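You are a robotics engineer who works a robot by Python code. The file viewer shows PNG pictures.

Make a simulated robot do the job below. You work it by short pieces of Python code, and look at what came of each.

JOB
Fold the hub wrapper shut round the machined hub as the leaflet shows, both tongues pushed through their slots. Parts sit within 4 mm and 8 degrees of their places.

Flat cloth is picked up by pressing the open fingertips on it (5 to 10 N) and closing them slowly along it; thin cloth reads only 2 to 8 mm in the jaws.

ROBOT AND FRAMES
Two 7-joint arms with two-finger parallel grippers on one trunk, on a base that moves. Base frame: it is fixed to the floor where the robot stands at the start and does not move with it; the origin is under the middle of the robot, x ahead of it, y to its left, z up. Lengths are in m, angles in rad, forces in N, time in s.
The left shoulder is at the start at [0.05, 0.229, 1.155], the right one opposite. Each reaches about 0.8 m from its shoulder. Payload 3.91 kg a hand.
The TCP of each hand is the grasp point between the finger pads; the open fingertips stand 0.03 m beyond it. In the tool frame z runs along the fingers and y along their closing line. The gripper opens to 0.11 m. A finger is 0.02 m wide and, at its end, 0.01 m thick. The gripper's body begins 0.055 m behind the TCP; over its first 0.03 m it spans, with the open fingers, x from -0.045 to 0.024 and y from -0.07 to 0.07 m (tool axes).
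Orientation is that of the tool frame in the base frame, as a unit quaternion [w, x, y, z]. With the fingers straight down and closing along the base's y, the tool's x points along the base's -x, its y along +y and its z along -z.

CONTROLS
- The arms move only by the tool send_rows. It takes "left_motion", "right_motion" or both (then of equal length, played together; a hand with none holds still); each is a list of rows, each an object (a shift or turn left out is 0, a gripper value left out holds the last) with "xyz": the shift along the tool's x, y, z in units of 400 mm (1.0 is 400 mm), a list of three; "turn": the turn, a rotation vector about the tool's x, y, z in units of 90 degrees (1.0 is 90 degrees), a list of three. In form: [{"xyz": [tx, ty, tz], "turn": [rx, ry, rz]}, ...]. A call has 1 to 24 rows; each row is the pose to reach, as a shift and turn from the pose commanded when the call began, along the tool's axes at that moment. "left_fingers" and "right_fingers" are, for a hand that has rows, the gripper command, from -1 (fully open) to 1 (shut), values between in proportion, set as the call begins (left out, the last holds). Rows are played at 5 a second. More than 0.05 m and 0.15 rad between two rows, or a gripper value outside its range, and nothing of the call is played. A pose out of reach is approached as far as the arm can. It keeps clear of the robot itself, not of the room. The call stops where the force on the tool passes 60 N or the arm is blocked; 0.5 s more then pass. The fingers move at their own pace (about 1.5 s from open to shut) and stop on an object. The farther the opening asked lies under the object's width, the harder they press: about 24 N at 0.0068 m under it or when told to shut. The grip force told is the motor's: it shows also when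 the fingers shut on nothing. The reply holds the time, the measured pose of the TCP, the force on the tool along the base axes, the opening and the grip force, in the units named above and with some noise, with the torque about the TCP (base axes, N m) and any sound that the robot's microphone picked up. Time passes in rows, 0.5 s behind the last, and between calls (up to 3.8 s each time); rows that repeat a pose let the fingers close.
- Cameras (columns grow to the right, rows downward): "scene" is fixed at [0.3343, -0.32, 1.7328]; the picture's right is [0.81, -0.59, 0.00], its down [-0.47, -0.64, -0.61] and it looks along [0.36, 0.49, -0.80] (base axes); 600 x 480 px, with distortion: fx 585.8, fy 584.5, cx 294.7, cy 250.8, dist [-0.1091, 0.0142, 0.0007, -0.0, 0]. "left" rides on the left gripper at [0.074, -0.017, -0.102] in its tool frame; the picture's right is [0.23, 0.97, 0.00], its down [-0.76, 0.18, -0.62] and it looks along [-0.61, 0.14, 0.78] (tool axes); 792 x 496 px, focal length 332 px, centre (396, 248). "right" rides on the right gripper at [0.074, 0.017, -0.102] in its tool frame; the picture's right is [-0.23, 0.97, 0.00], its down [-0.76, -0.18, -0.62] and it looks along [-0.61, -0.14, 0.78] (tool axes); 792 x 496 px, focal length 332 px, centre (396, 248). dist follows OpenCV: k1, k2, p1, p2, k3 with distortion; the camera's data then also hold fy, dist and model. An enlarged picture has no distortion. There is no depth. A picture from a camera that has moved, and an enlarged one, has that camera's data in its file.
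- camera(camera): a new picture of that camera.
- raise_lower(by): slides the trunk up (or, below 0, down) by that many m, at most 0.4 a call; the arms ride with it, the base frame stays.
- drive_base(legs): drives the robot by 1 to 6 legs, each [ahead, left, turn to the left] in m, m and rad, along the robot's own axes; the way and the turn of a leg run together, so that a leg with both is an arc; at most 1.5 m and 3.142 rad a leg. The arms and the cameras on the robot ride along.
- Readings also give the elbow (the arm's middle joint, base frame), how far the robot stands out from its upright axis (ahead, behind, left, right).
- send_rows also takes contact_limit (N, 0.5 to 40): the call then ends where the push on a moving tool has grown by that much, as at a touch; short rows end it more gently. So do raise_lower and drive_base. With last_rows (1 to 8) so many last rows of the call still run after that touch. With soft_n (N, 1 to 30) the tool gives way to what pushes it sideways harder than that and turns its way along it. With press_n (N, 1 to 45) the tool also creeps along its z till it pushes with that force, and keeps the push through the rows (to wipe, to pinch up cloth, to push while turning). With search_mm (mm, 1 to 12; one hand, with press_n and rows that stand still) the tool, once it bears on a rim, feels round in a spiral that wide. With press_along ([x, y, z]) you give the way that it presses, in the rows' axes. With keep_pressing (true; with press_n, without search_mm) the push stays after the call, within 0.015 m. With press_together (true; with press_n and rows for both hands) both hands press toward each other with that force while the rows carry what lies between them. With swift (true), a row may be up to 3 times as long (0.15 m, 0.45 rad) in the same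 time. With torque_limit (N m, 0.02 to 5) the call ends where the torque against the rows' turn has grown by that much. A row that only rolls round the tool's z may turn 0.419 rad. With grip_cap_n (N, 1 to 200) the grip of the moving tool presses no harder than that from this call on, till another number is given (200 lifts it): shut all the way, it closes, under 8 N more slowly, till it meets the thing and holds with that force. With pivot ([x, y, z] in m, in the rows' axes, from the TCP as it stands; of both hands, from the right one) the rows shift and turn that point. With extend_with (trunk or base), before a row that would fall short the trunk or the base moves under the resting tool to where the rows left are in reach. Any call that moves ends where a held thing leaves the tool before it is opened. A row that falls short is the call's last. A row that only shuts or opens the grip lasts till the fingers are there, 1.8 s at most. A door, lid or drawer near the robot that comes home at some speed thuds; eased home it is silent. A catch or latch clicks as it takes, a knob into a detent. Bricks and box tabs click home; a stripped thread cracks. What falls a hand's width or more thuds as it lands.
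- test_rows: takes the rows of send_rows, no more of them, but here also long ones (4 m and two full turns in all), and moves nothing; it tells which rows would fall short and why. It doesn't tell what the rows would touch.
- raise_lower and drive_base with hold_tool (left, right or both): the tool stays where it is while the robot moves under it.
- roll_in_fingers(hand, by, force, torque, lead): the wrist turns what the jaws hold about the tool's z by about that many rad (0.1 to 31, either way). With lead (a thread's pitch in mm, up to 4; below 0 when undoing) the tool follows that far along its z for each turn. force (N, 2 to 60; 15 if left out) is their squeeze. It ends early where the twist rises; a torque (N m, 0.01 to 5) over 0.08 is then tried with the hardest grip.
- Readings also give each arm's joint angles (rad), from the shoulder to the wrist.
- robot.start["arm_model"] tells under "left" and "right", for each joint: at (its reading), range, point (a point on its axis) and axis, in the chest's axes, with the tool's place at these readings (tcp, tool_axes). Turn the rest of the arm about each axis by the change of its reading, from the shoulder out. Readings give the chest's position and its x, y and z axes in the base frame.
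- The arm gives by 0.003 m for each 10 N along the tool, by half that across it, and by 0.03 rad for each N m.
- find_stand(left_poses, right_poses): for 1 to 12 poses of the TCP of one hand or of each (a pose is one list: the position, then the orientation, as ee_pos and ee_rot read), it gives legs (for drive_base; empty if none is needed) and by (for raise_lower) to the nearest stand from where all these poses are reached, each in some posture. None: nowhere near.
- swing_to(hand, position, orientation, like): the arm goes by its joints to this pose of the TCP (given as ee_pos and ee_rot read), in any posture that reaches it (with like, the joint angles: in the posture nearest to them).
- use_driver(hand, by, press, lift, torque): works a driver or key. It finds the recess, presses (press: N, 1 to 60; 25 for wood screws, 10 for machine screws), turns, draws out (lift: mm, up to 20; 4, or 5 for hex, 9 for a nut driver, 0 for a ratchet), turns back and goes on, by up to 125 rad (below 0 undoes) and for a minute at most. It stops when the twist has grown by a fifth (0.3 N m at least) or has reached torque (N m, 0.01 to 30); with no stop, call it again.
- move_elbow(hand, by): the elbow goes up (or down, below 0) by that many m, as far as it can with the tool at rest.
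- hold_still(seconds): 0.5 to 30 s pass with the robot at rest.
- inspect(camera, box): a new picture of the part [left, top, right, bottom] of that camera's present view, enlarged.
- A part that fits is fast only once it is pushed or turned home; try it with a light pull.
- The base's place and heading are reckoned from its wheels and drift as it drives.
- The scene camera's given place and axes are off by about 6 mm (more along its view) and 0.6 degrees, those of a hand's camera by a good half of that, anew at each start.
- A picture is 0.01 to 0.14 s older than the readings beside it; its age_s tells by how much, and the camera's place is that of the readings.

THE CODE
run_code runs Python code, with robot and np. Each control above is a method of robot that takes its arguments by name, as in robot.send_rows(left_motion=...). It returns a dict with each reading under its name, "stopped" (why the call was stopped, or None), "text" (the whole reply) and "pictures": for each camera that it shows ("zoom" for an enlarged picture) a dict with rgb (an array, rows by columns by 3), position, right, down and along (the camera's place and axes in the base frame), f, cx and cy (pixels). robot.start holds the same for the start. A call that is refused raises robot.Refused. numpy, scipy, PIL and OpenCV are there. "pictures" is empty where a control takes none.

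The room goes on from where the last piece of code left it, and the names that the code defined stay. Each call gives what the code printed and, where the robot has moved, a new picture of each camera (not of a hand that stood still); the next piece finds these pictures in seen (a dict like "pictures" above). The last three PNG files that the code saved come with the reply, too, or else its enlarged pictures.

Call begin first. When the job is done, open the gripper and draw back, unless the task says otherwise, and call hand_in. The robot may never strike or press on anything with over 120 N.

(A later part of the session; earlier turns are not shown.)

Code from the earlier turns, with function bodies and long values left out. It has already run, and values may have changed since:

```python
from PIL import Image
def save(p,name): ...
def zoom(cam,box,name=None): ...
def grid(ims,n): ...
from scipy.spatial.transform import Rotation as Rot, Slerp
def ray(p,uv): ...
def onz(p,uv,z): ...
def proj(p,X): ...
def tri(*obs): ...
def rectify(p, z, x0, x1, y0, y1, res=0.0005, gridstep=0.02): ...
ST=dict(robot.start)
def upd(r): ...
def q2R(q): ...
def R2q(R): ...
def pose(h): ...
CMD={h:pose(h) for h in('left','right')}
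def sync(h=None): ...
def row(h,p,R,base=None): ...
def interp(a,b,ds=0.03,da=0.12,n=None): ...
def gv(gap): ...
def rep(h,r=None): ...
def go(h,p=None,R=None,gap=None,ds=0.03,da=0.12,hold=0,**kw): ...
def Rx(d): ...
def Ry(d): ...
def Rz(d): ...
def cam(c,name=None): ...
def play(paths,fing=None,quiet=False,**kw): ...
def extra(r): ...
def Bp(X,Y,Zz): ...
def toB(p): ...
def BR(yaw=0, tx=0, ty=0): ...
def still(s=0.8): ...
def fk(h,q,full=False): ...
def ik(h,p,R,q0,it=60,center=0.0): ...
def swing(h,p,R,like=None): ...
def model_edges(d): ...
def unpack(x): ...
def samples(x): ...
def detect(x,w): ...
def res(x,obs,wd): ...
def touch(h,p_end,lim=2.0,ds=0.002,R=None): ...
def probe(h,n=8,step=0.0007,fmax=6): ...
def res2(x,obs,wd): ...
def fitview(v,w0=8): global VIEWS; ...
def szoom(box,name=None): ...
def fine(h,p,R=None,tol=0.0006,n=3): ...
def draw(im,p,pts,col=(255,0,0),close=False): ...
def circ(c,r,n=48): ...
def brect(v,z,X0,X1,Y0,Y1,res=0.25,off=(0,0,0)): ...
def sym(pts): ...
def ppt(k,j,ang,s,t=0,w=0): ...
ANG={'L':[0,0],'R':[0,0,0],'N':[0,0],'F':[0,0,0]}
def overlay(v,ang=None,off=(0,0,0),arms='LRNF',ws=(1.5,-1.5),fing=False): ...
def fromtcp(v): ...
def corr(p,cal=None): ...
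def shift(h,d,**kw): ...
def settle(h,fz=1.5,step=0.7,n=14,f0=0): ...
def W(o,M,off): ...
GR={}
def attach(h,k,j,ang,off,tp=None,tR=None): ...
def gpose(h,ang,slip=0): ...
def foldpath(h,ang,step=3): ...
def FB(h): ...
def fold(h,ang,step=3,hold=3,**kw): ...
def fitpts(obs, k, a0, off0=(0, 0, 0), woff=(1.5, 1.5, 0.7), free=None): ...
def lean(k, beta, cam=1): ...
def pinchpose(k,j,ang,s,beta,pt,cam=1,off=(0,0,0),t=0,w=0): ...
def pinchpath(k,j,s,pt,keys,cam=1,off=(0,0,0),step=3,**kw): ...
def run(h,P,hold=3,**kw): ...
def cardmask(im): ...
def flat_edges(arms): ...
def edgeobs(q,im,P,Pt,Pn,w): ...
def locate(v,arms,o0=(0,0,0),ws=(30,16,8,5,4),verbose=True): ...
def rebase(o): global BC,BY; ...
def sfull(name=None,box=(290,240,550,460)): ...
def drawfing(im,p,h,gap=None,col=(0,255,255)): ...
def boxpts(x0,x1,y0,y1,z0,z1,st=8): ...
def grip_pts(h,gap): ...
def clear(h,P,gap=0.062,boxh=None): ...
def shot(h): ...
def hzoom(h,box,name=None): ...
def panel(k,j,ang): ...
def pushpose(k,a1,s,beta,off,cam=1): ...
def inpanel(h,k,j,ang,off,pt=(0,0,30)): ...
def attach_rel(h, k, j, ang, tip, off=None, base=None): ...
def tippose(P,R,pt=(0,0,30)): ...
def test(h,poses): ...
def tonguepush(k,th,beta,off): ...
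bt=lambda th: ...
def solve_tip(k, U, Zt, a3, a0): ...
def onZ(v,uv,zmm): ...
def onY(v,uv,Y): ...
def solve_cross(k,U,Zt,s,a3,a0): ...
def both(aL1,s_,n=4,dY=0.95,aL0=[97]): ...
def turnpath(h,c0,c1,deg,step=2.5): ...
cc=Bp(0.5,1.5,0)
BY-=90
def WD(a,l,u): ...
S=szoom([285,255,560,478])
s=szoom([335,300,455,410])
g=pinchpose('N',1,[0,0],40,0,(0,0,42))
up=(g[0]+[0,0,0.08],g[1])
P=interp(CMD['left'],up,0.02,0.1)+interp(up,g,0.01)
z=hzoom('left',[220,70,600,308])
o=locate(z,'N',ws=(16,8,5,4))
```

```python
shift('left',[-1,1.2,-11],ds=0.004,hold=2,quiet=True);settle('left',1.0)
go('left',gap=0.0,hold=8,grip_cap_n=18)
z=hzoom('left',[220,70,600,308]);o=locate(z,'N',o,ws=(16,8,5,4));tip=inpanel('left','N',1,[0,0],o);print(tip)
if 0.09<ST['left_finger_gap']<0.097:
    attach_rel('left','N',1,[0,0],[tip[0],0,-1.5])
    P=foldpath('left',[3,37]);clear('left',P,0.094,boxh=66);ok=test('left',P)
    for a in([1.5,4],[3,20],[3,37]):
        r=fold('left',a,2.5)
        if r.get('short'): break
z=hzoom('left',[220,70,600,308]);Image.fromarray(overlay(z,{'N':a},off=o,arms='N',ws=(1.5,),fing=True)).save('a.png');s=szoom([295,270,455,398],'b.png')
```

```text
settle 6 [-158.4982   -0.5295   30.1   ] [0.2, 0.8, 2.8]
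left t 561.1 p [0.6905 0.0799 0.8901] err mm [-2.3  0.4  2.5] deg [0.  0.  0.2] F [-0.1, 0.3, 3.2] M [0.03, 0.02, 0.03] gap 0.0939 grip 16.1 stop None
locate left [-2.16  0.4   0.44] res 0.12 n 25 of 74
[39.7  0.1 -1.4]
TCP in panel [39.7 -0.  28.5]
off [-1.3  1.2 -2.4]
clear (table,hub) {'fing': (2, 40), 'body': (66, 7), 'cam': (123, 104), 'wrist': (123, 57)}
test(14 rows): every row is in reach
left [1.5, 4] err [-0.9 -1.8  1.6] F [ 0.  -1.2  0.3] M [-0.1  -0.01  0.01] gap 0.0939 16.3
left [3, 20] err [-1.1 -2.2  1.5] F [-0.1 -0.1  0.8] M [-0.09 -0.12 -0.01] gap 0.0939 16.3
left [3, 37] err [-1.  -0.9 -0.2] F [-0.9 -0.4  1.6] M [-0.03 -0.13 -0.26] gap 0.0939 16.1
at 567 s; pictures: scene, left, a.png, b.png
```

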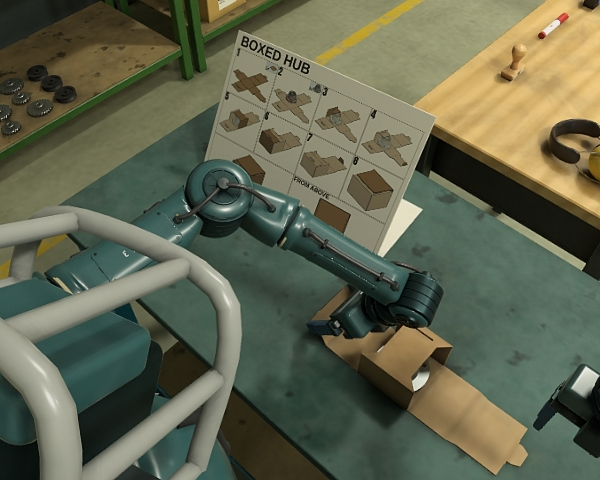

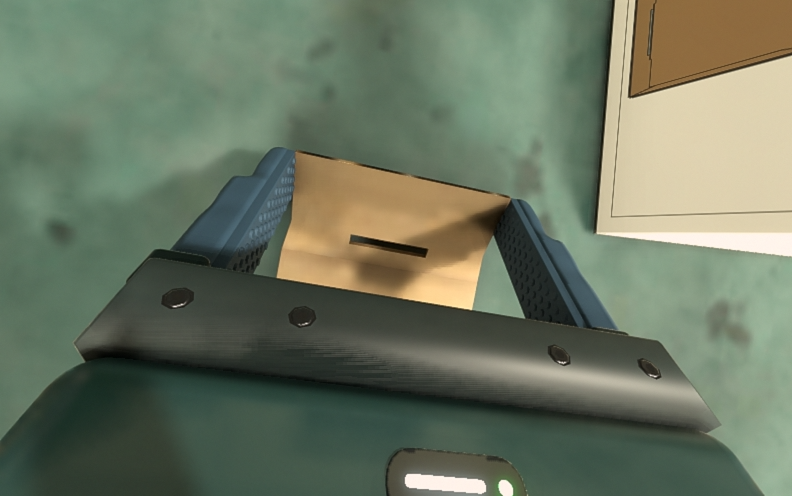

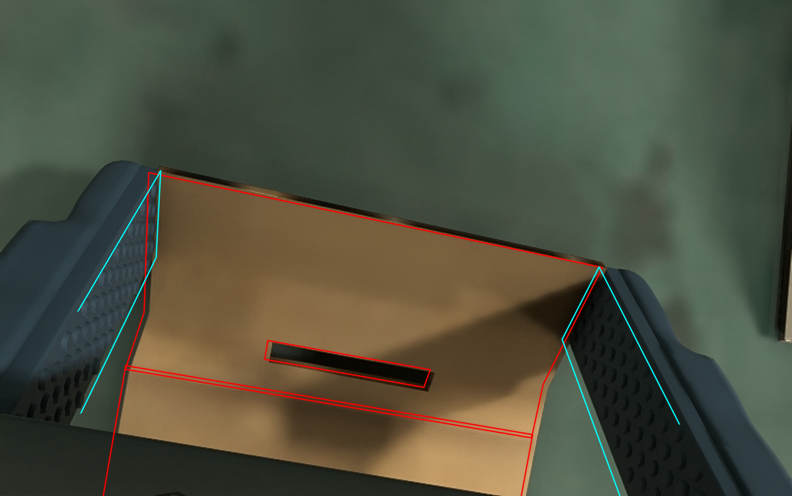

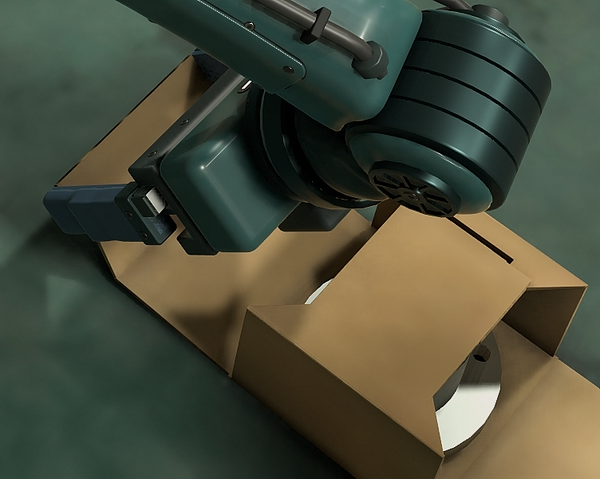

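```python
fold('left',[3,42],2,contact_limit=8)
go('left',gap=0.11,hold=4)
aN=[1,17];CO=(-1,1,0)
mid=pinchpose('N',1,aN,42,0,(0,0,55),off=CO);g=pinchpose('N',1,aN,42,-40,(0,0,42),off=CO)
P=interp(CMD['left'],mid,0.012,0.1)+interp(mid,g,0.012,0.1);clear('left',P,0.11,66)
if test('left',P): run('left',P)
z=hzoom('left',[220,70,600,308]);S=szoom([285,255,560,478]);o=locate(S,'F');rebase(o);s=szoom([295,270,415,366])
Image.fromarray(overlay(z,{'N':aN},off=(-1,0,0),arms='N',fing=True)).save('a.png');Image.fromarray(overlay(s,{'N':aN},arms='N',ws=(1.5,))).save('b.png')
```

```text
left [3, 42] err [-2.1 -0.2  0.5] F [-2.   1.1  1.2] M [-0.06 -0.05 -0.02] gap 0.0939 15.8
left t 569.6 p [0.6989 0.0476 0.915 ] err mm [-0.4 -0.7  1.8] deg [-0.   0.1  0.2] F [0.4, -1.4, -0.4] M [-0.04, -0.01, -0.01] gap 0.1098 grip 0.0 stop None
clear (table,hub) {'fing': (18, 43), 'body': (69, 8), 'cam': (51, 107), 'wrist': (118, 61)}
test(15 rows): every row is in reach
left [-185.7    0.3   47.7] err [-1.2 -0.7 -0.1] F [0.1 0.1 0.1] M [ 0.01  0.02 -0.01] gap 0.1098 0.0
locate scene [ 1.26 -0.15  0.43] res 0.1 n 80 of 80
box at [ 0.7241 -0.0763  0.86  ] -77.73
at 573 s; pictures: scene, left, a.png, b.png
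```

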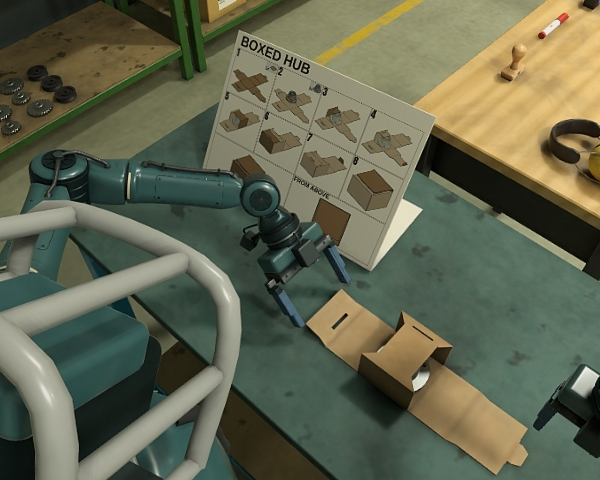

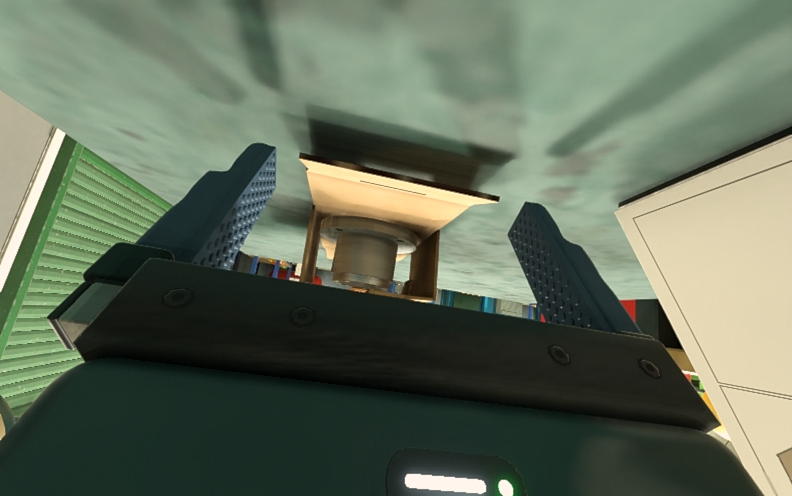

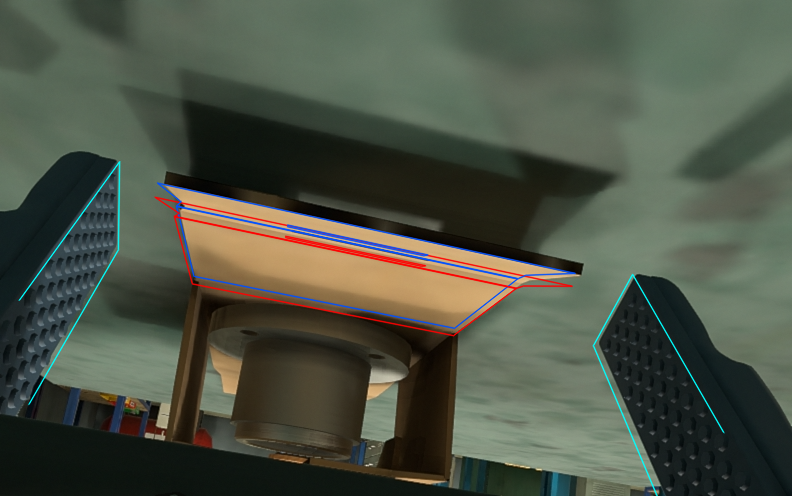

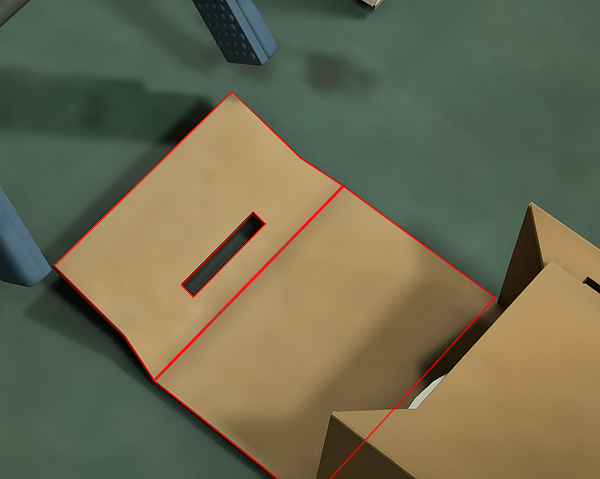

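```python
a,o_=fitpts([(z,(1,50.8,47.3,1.5),(164,183)),(z,(1,50.8,-47.3,1.5),(582,275)),(z,(0,0,51.2,1.5),(193,283)),(z,(0,0,-51.2,1.5),(457,334))],'N',aN,(-1,1,0),woff=(1.5,2,.5),free=[1,3]);print(inpanel('left','N',1,a,o_))
CO=(-1,2,0);g=pinchpose('N',1,aN,41,-40,(0,0,24),off=CO);clear('left',[g],0.11,66)
run('left',interp(CMD['left'],g,0.004))
go('left',gap=0.0,hold=8,grip_cap_n=18)
z1=hzoom('left',[220,70,600,308])
if 0.09<ST['left_finger_gap']<0.097:
    attach('left','N',1,aN,CO,*CMD['left'])
    P=foldpath('left',[3,94]);clear('left',P,0.094,boxh=66);ok=test('left',P)
    for a in([2,35],[3,65],[3,94]):
        r=fold('left',a,2.5)
        if r.get('short'): break
z=hzoom('left',[220,70,600,308]);Image.fromarray(grid([overlay(z1,{'N':aN},off=(-2,1,0),arms='N',fing=True),overlay(z,{'N':a},off=(-2,1,0),arms='N')],1)).save('a.png');s=szoom([295,270,455,398],'b.png')
```

```text
ang [ 0.5 15.2] off [-2.1  0.8 -0.3] res px [-0.4  0.3  0.1 -0.3  1.4 -0.2 -0.8  1.1]
[53.3 -0.1  8.5]
clear (table,hub) {'fing': (4, 92), 'body': (60, 126), 'cam': (37, 214), 'wrist': (104, 195)}
left [-172.     0.9   34.6] err [-0.  -1.1  0.9] F [-0.3 -0.9  0.7] M [-0.04  0.02 -0.03] gap 0.1098 0.2
left t 577.7 p [0.6884 0.0919 0.8945] err mm [-1.1 -0.3  0.8] deg [0.1 0.2 0.3] F [0.2, 0.1, 0.7] M [-0.02, 0.02, 0.0] gap 0.0936 grip 17.0 stop None
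TCP in panel [61.3532 -0.     12.7181]
clear (table,hub) {'fing': (7, 23), 'body': (66, 13), 'cam': (46, 102), 'wrist': (113, 71)}
test(14 rows): every row is in reach
left [2, 35] err [-1.7  0.4  1.8] F [-2.  -0.5  1.1] M [-0.11  0.   -0.06] gap 0.0936 16.4
left [3, 65] err [-0.6 -1.1  2.5] F [-1.6  2.1  0.5] M [0.12 0.   0.09] gap 0.0936 16.6
left [3, 94] err [-0.7 -1.6  0.2] F [-2.8 -0.3  0.5] M [0.12 0.09 0.02] gap 0.0936 16.2
at 586 s; pictures: scene, left, a.png, b.png
```

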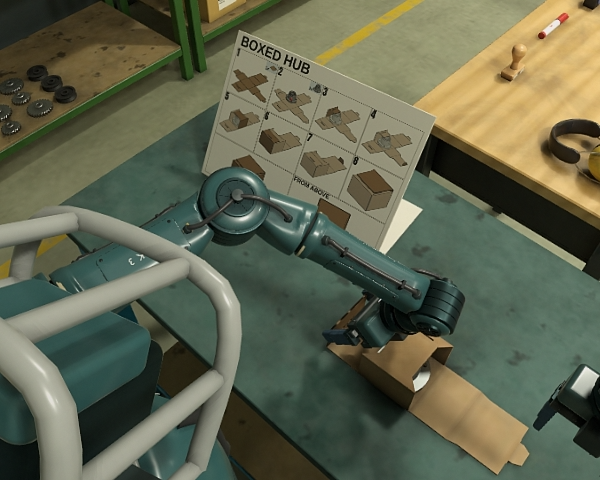

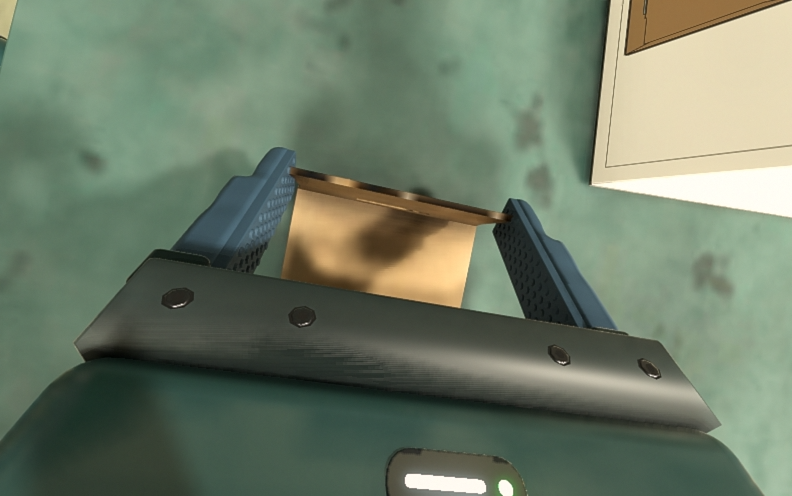

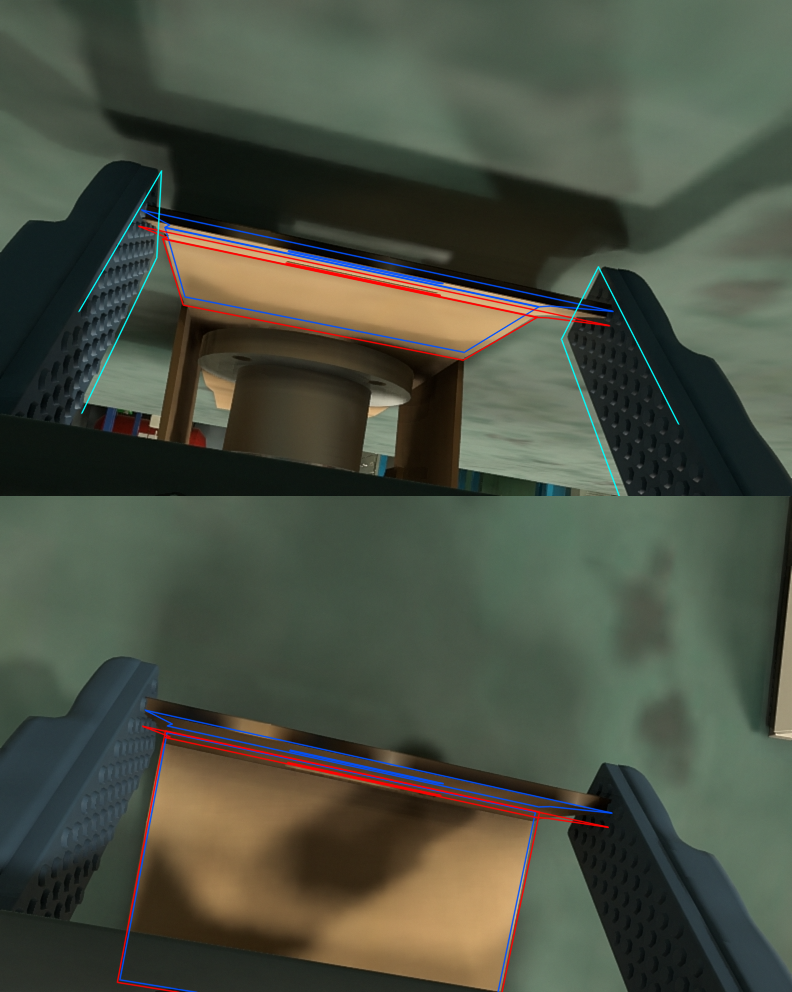

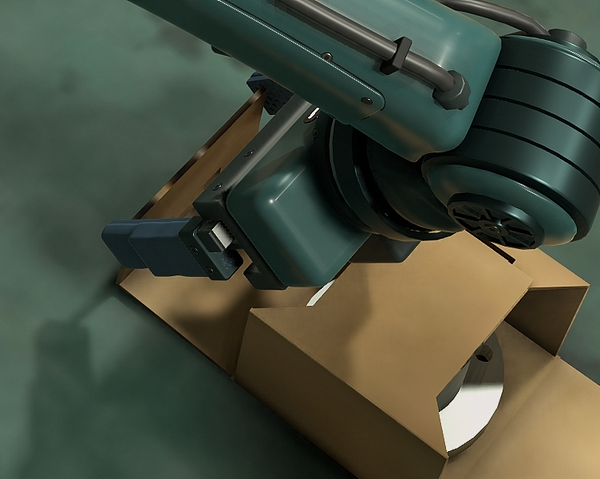

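```python
go('left',gap=0.11,hold=4)
aN=[2,59];CO=(-1,2,0)
mid=pinchpose('N',1,aN,50,0,(0,0,35),off=CO);g=pinchpose('N',1,aN,39,-52,(0,0,24),off=CO)
P=interp(CMD['left'],mid,0.012,0.1)+interp(mid,g,0.012,0.1);clear('left',P,0.11,66)
if test('left',P): run('left',P)
z=hzoom('left',[220,70,600,308]);S=szoom([285,255,560,478]);o=locate(S,'F');rebase(o);s=szoom([295,270,415,366])
Image.fromarray(overlay(z,{'N':aN},off=(-2,1,0),arms='N',fing=True)).save('a.png');Image.fromarray(overlay(s,{'N':aN},arms='N',ws=(1.5,))).save('b.png')
```

```text
left t 588.0 p [0.7037 0.0203 0.9241] err mm [-1.6  1.  -0.2] deg [-0.2  0.  -0. ] F [-0.3, 0.0, -0.8] M [0.0, -0.01, -0.03] gap 0.1097 grip 0.0 stop None
clear (table,hub) {'fing': (26, 33), 'body': (68, 22), 'cam': (28, 111), 'wrist': (96, 85)}
test(17 rows): every row is in reach
left [-156.     1.    53.7] err [-0.6 -1.   1. ] F [-0.4  0.4 -0.3] M [-0.01 -0.02  0.  ] gap 0.1097 0.2
locate scene [0.93 0.42 0.29] res 0.11 n 79 of 80
box at [ 0.7247 -0.0771  0.86  ] -77.44
at 592 s; pictures: scene, left, a.png, b.png
```

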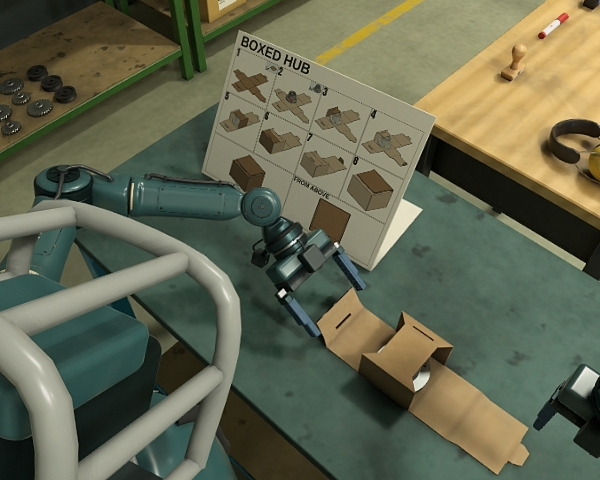

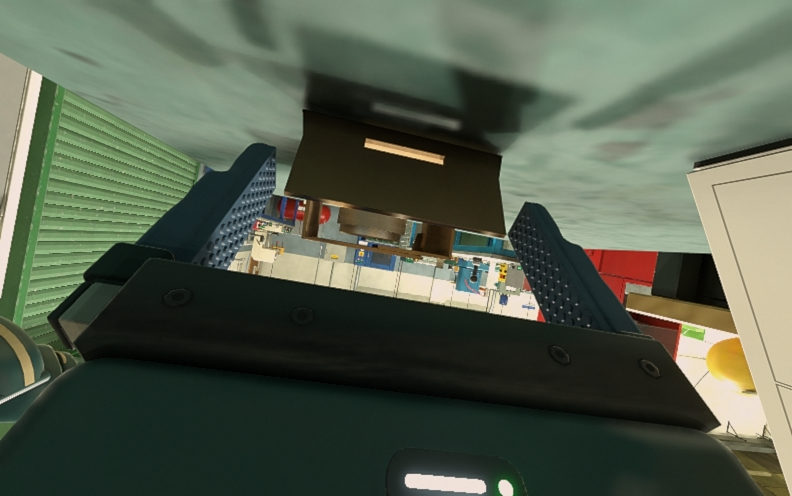

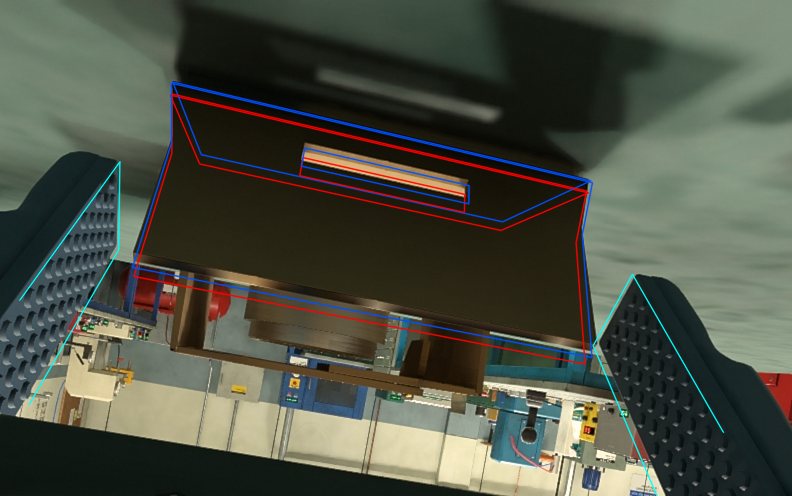

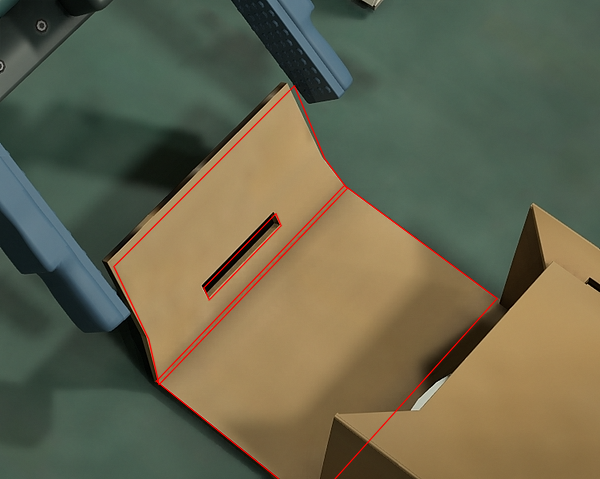

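```python
aN=[2,55]
shift('left',[-1.5,0,-1.5],hold=2,quiet=True)
go('left',gap=0.0,hold=7,grip_cap_n=18)
attach('left','N',1,aN,(-1,2,0),*CMD['left'])
P=foldpath('left',[3,120]);clear('left',P,0.094,boxh=66)
if test('left',P) and 0.09<ST['left_finger_gap']<0.097:
    for a in([3,85],[3,120]):
        r=fold('left',a,2.5)
        if r.get('short'): break
    z1=hzoom('left',[220,70,600,308])
    go('left',gap=0.11,hold=4)
    aN=[3,77];CO=(-1,2,0)
    mid=pinchpose('N',1,aN,42,-15,(0,0,28),off=CO);g=pinchpose('N',1,aN,36,-54,(0,0,26),off=CO)
    P=interp(CMD['left'],mid,0.01,0.1)+interp(mid,g,0.01,0.1);clear('left',P,0.11,66)
    if test('left',P): run('left',P)
z=hzoom('left',[220,70,600,308]);S=szoom([285,255,560,478]);o=locate(S,'F');rebase(o);s=szoom([295,270,415,366])
Image.fromarray(grid([overlay(z1,{'N':[3,120]},off=(-2,1,0),arms='N'),overlay(z,{'N':aN},off=(-2,1,0),arms='N',fing=True)],1)).save('a.png');Image.fromarray(overlay(s,{'N':aN},arms='N',ws=(1.5,))).save('b.png')
```

```text
left t 595.2 p [0.691  0.0772 0.9122] err mm [-1.7 -0.2  1. ] deg [ 0.1 -0.2  0.5] F [0.2, 0.5, 0.3] M [0.02, 0.01, -0.03] gap 0.0937 grip 16.6 stop None
TCP in panel [61.6598 -0.3556 -7.9433]
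clear (table,hub) {'fing': (26, 25), 'body': (71, 37), 'cam': (36, 113), 'wrist': (104, 112)}
test(22 rows): every row is in reach
left [3, 85] err [0.1 0.2 0. ] F [-1.5 -2.   1. ] M [ 0.29 -0.02 -0.14] gap 0.0937 16.0
left [3, 120] err [ 0.4 -1.2  0.5] F [1.9 0.4 0.7] M [ 0.39 -0.18 -0.02] gap 0.0937 16.4
left t 603.7 p [0.7059 0.0111 0.9215] err mm [-1.4 -0.7  0.5] deg [-0.2 -0.   0. ] F [-1.0, -0.5, -0.2] M [-0.05, 0.0, 0.03] gap 0.1097 grip 0.0 stop None
clear (table,hub) {'fing': (30, 34), 'body': (69, 44), 'cam': (27, 122), 'wrist': (94, 120)}
test(13 rows): every row is in reach
left [-144.9    1.1   56.5] err [-0.1 -0.9  0.8] F [ 0.3 -0.7  0. ] M [ 0.02 -0.    0.02] gap 0.1097 0.0
locate scene [ 0.04  0.56 -0.03] res 0.09 n 79 of 80
box at [ 0.7252 -0.077   0.86  ] -77.47
at 607 s; pictures: scene, left, a.png, b.png
```

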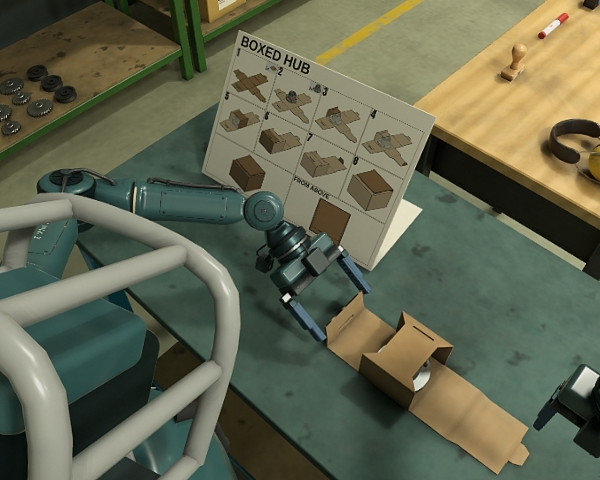

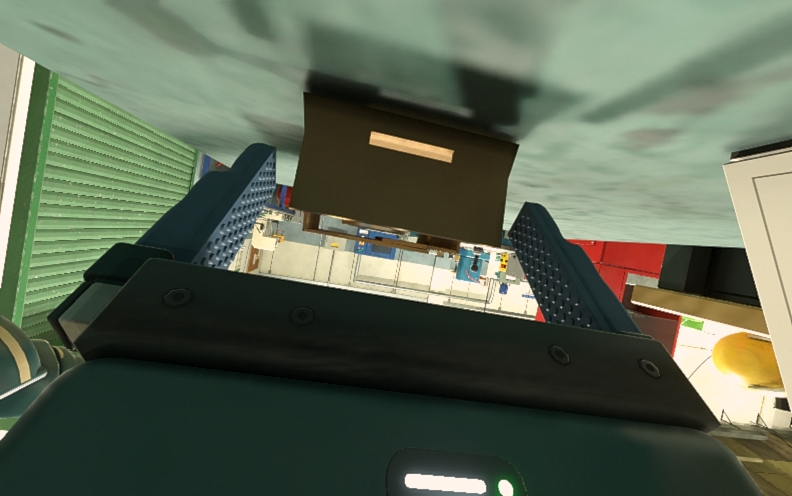

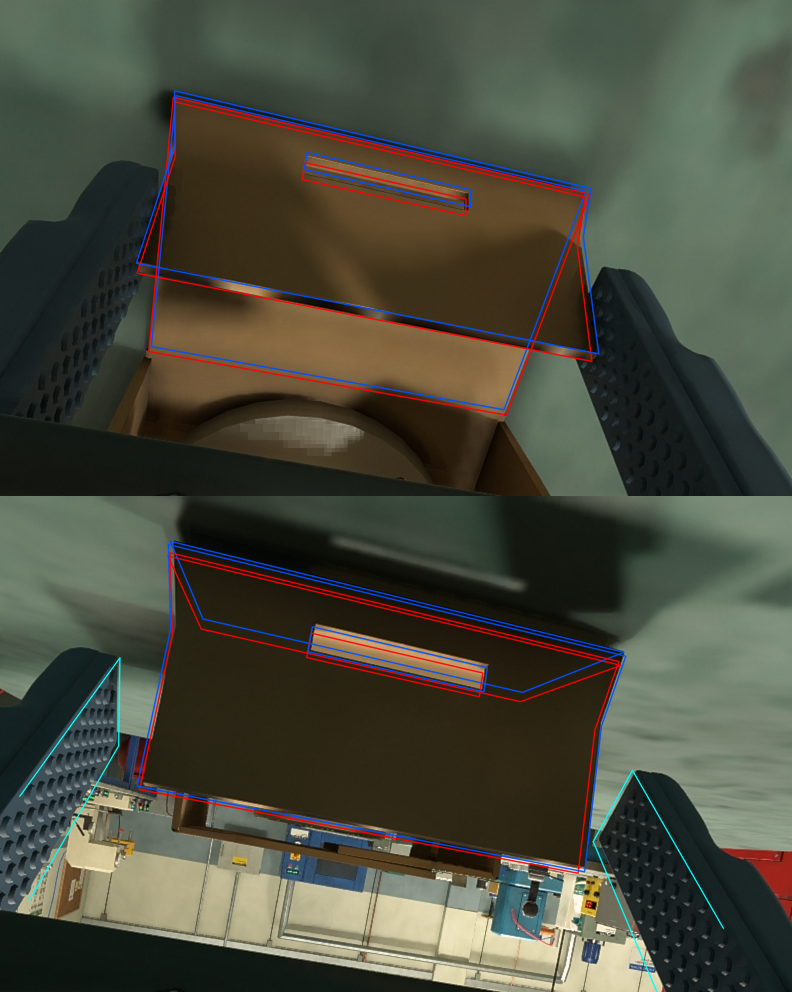

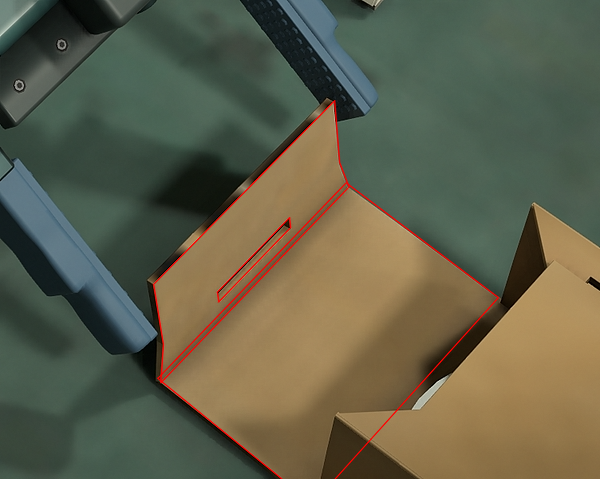

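```python
go('left',gap=0.0,hold=7,grip_cap_n=18)
attach('left','N',1,aN,(-1,2,0),*CMD['left'])
keys=([3,110],[3,141],[8,105],[30,96],[54,93])
P=[];a0=GR['left']['ang'].copy()
for a in keys: P+=foldpath('left',a);GR['left']['ang']=np.array(a,float)
GR['left']['ang']=a0;clear('left',P,0.094,66);clear('left',P[-1:],0.11,66)
if test('left',P) and 0.09<ST['left_finger_gap']<0.097:
    for a in keys:
        r=fold('left',a,2.5)
        if a==[3,141]: z1=hzoom('left',[220,70,600,308])
        if r.get('short'): break
z=hzoom('left',[220,70,600,308]);s=szoom([315,280,455,392])
Image.fromarray(grid([overlay(z1,{'N':[3,141]},off=(-2,1,0),arms='N'),overlay(z,{'N':a},off=(-2,1,0),arms='N')],1)).save('a.png');Image.fromarray(overlay(s,{'N':a},arms='N',ws=(-1.5,))).save('b.png')
```

```text
left t 609.4 p [0.6943 0.0647 0.9165] err mm [-0.8  0.   0.8] deg [ 0.2 -0.1  0.4] F [0.0, -0.5, 0.4] M [0.02, 0.01, 0.01] gap 0.0942 grip 16.4 stop None
TCP in panel [ 54.7104   0.6457 -18.1038]
clear (table,hub) {'fing': (20, 2), 'body': (73, 32), 'cam': (35, 104), 'wrist': (103, 107)}
clear (table,hub) {'fing': (68, 2), 'body': (143, 77), 'cam': (197, 134), 'wrist': (218, 152)}
test(17 rows): every row is in reach
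left [3, 110] err [-0.2 -0.7  1.8] F [-2.4  1.1  0.2] M [0.37 0.02 0.08] gap 0.0942 16.3
left [3, 141] err [-0.8 -0.6  1.3] F [1.9 1.2 2. ] M [ 0.36 -0.12 -0.03] gap 0.0942 16.2
left [8, 105] err [ 0.3 -0.4  1.3] F [-0.4  1.1 -0.6] M [0.2  0.07 0.09] gap 0.0942 15.8
left [30, 96] err [0.1 0.6 1.3] F [-0.3  0.4 -1.6] M [ 0.19  0.04 -0.06] gap 0.0942 16.1
left [54, 93] err [-0.2 -0.9  0.8] F [-1.7  0.1 -1.9] M [ 0.3   0.02 -0.05] gap 0.0942 15.8
at 625 s; pictures: scene, left, a.png, b.png
```

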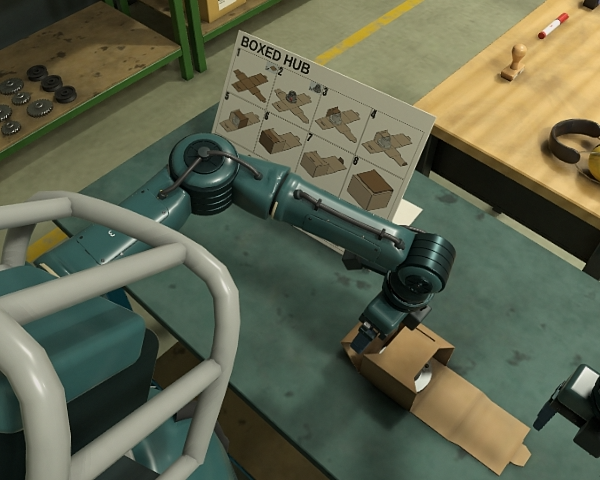

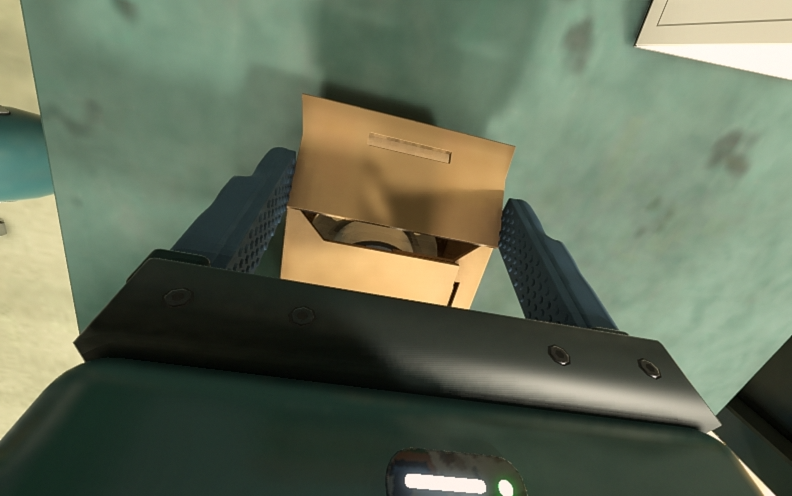

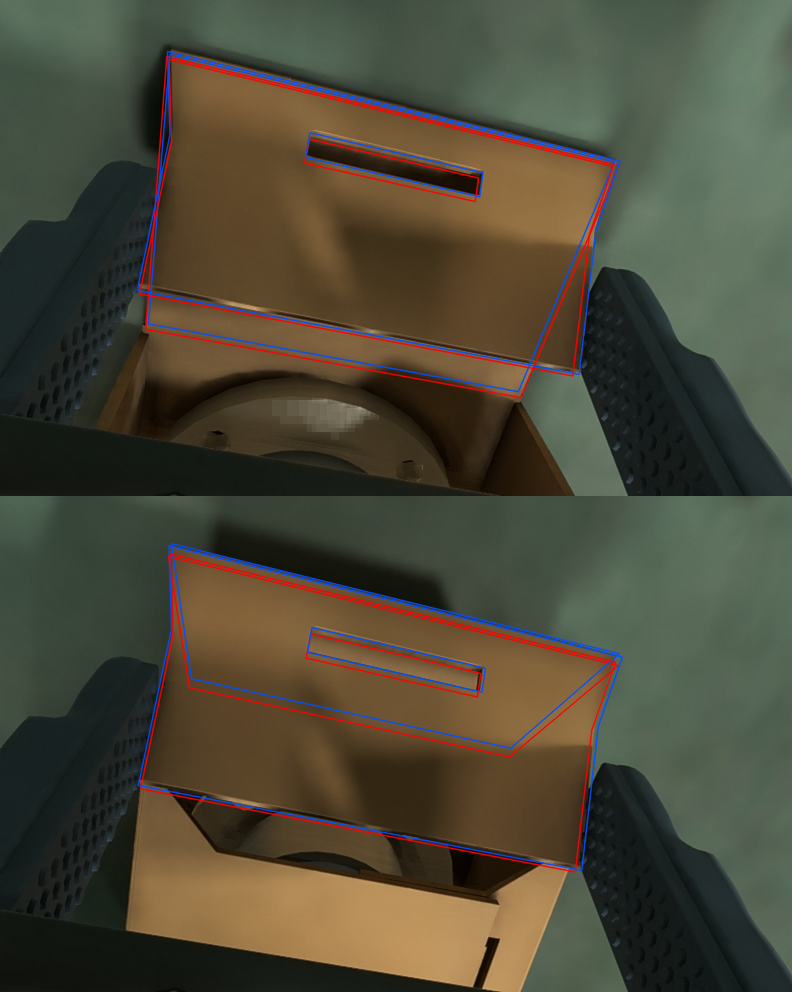

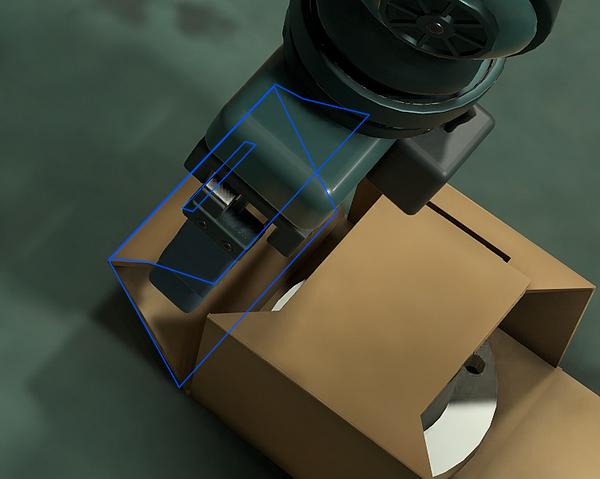

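```python
fold('left',[32,94],3)
go('left',gap=0.11,hold=4)
p,R=CMD['left'];P=interp(CMD['left'],(p-R[:,2]*0.05,R),0.012)
P+=interp(P[-1],tippose((-190,2,70),lean('N',-40)),0.015,0.1);run('left',P)
go('left',gap=0.05,hold=3,quiet=True,grip_cap_n=200)
S=szoom([285,255,560,478]);o=locate(S,'F');rebase(o);s=szoom([315,280,455,392]);z=hzoom('left',[220,70,600,308])
Image.fromarray(overlay(s,{'N':[26,94]},arms='N',ws=(-1.5,))).save('b.png');Image.fromarray(overlay(z,{'N':[26,94]},off=(-2,1,0),arms='N',ws=(-1.5,))).save('a.png');print(ST['chest position'],ST['robot x, y, heading'])
```

```text
left [32, 94] err [-1.   0.8  0.4] F [-0.1  1.7 -1.2] M [ 0.26 -0.03  0.  ] gap 0.0942 15.8
left t 628.9 p [0.706  0.0121 0.9521] err mm [-1.   0.9  0.8] deg [ 0.1  0.2 -0. ] F [0.0, -0.6, 0.0] M [-0.02, 0.02, 0.01] gap 0.1101 grip 0.0 stop None
left [-211.3    2.    92.4] err [-2.   0.  -0.6] F [ 0.1 -0.8 -0.9] M [ 0.01 -0.02  0.04] gap 0.1101 0.0
locate scene [ 2.2   0.3  -0.12] res 0.08 n 79 of 80
box at [ 0.726  -0.0791  0.86  ] -77.6
[0.2408, -0.1229, 1.1764] [0.2372, -0.1219, 0.176]
at 634 s; pictures: scene, left, b.png, a.png
```

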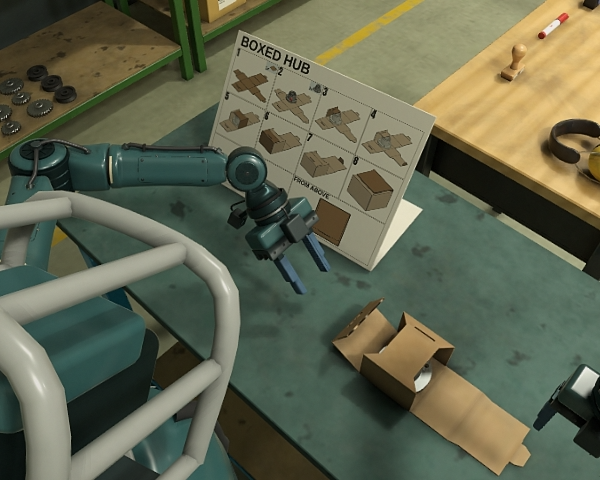

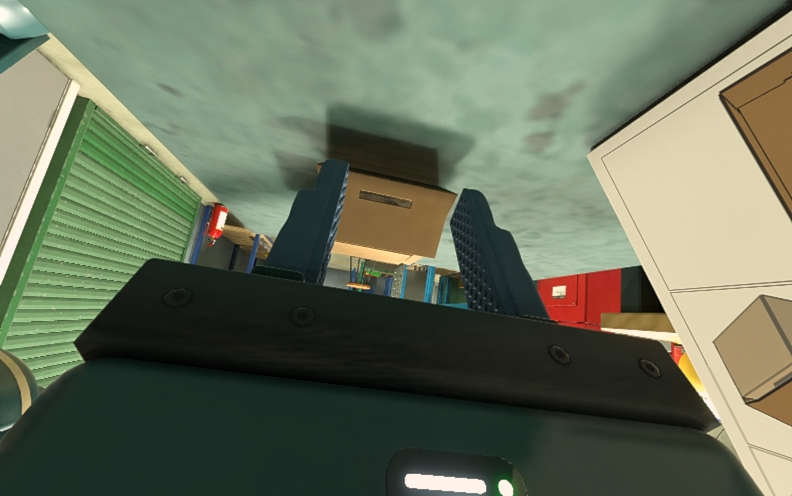

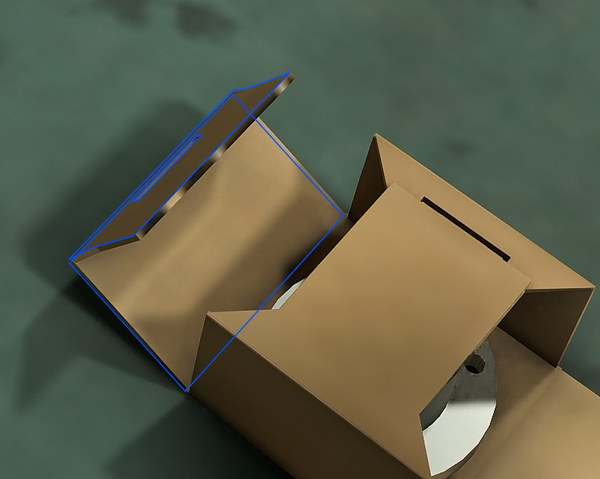

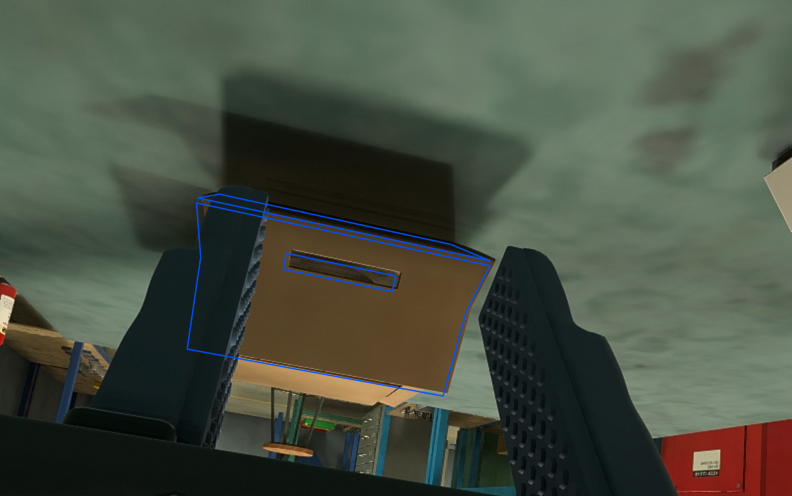

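```python
ANG['N']=[26,94]
P=interp(CMD['right'],(Bp(230,0,150),lean('F',0)),0.02,0.12);P+=interp(P[-1],tippose((150,-15,45),lean('F',-42)),0.015,0.1)
clear('right',P,0.11,66)
if test('right',P): run('right',P,fing={'right':-1},grip_cap_n=200)
still();z=hzoom('right',[280,130,520,280],'b.png');zz=shot('right');o=locate(zz,'F',ws=(10,6,4));print(ST['right_joint angles'])
im=overlay(z,off=o,arms='LR');q=corr(z)
for zc,r_ in((3,45),(15,45),(48,29),(55,24.5)): draw(im,q,circ(Bp(o[0],o[1],zc),r_/1000),(255,255,0))
Image.fromarray(im).save('a.png')
```

```text
clear (table,hub) {'fing': (38, 90), 'body': (92, 140), 'cam': (66, 216), 'wrist': (133, 215)}
test(21 rows): every row is in reach
right [173.4 -15.8  65.8] err [ 3.4 -0.8 -1.5] F [-0.3 -0.6  0.2] M [ 0.03 -0.03 -0.01] gap 0.1102 0.0
locate right [ 1.67  1.62 -0.38] res 0.15 n 60 of 80
[1.545, 0.997, -1.881, 1.576, -0.822, 0.967, 1.749]
at 640 s; pictures: scene, right, b.png, a.png
```

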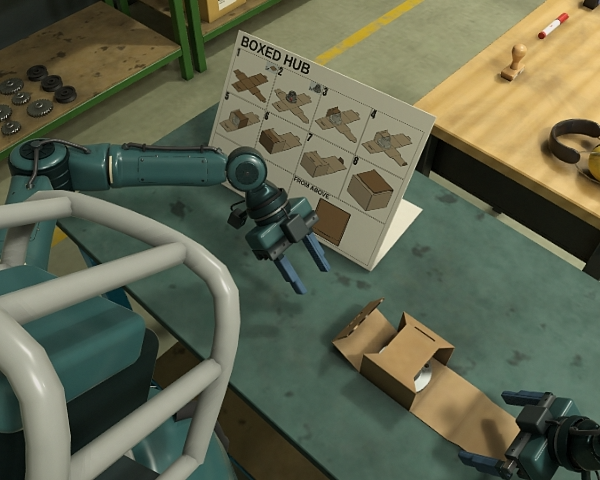

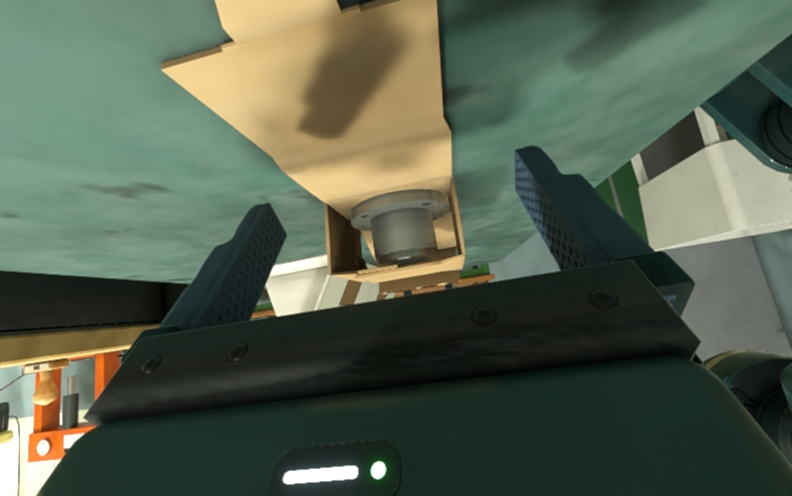

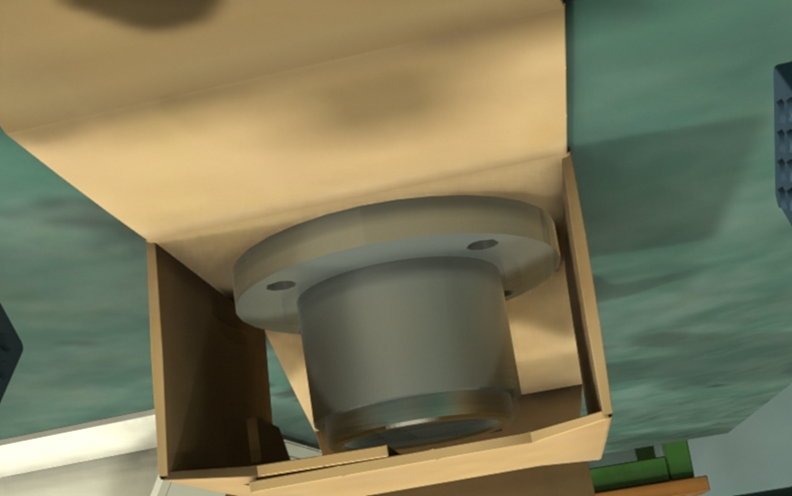

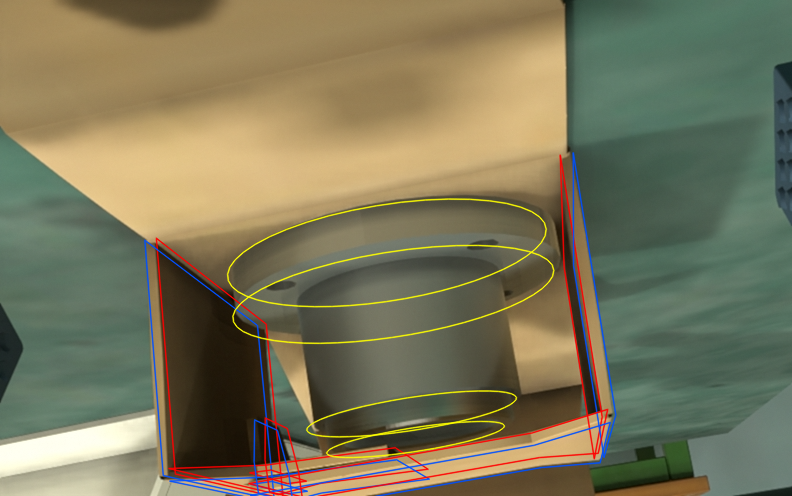

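```python
go('right',Bp(235,0,130),lean('F',-10),ds=0.015,da=0.1,quiet=True)
OFFN=(-1,2,0);RN=lean('N',-40)
def corner(U,zz): return tippose((-U-1,2,zz),RN,(-10,0,30))
P=interp(CMD['left'],corner(140,20),0.012)+interp(corner(140,20),corner(108,17),0.006)+interp(corner(108,17),pushpose('N',35,52,-40,OFFN),0.003)
clear('left',P,0.05,66);run('left',P)
for a0,a1 in((35,60),(60,80),(80,88)):
    run('left',[pushpose('N',a,52,-40,OFFN) for a in np.linspace(a0,a1,int((a1-a0)/2)+1)[1:]])
S=szoom([285,255,560,478]);o=locate(S,'F');s=szoom([335,290,465,394]);z=hzoom('left',[220,70,600,308])
Image.fromarray(grid([s['rgb'],overlay(s,{'N':[88,92]},off=o,arms='N',ws=(-1.5,))],2)).save('b.png');save(z,'a.png')
```

```text
clear (table,hub) {'fing': (4, 42), 'body': (60, 87), 'cam': (37, 165), 'wrist': (104, 163)}
left [-122.1    2.9   47.9] err [-0.   0.9  1.2] F [-1.1 -0.5 -0.9] M [-0.01  0.01 -0.04] gap 0.0501 0.3
left [-104.8    0.8   62.6] err [ 1.2 -1.2  0.3] F [-1.7  0.1 -0.6] M [ 0.03  0.08 -0.04] gap 0.0502 0.1
left [-90.3   0.7  70.6] err [-1.1 -1.3  1.6] F [-2.2  0.1 -0.3] M [-0.01  0.04 -0.12] gap 0.0502 0.1
left [-82.6   0.5  69.8] err [-0.7 -1.5 -0.2] F [-3.   0.4  0. ] M [ 0.01  0.04 -0.04] gap 0.0502 0.0
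locate scene [ 0.11 -0.02  0.04] res 0.08 n 79 of 80
at 654 s; pictures: scene, right, left, b.png, a.png
```

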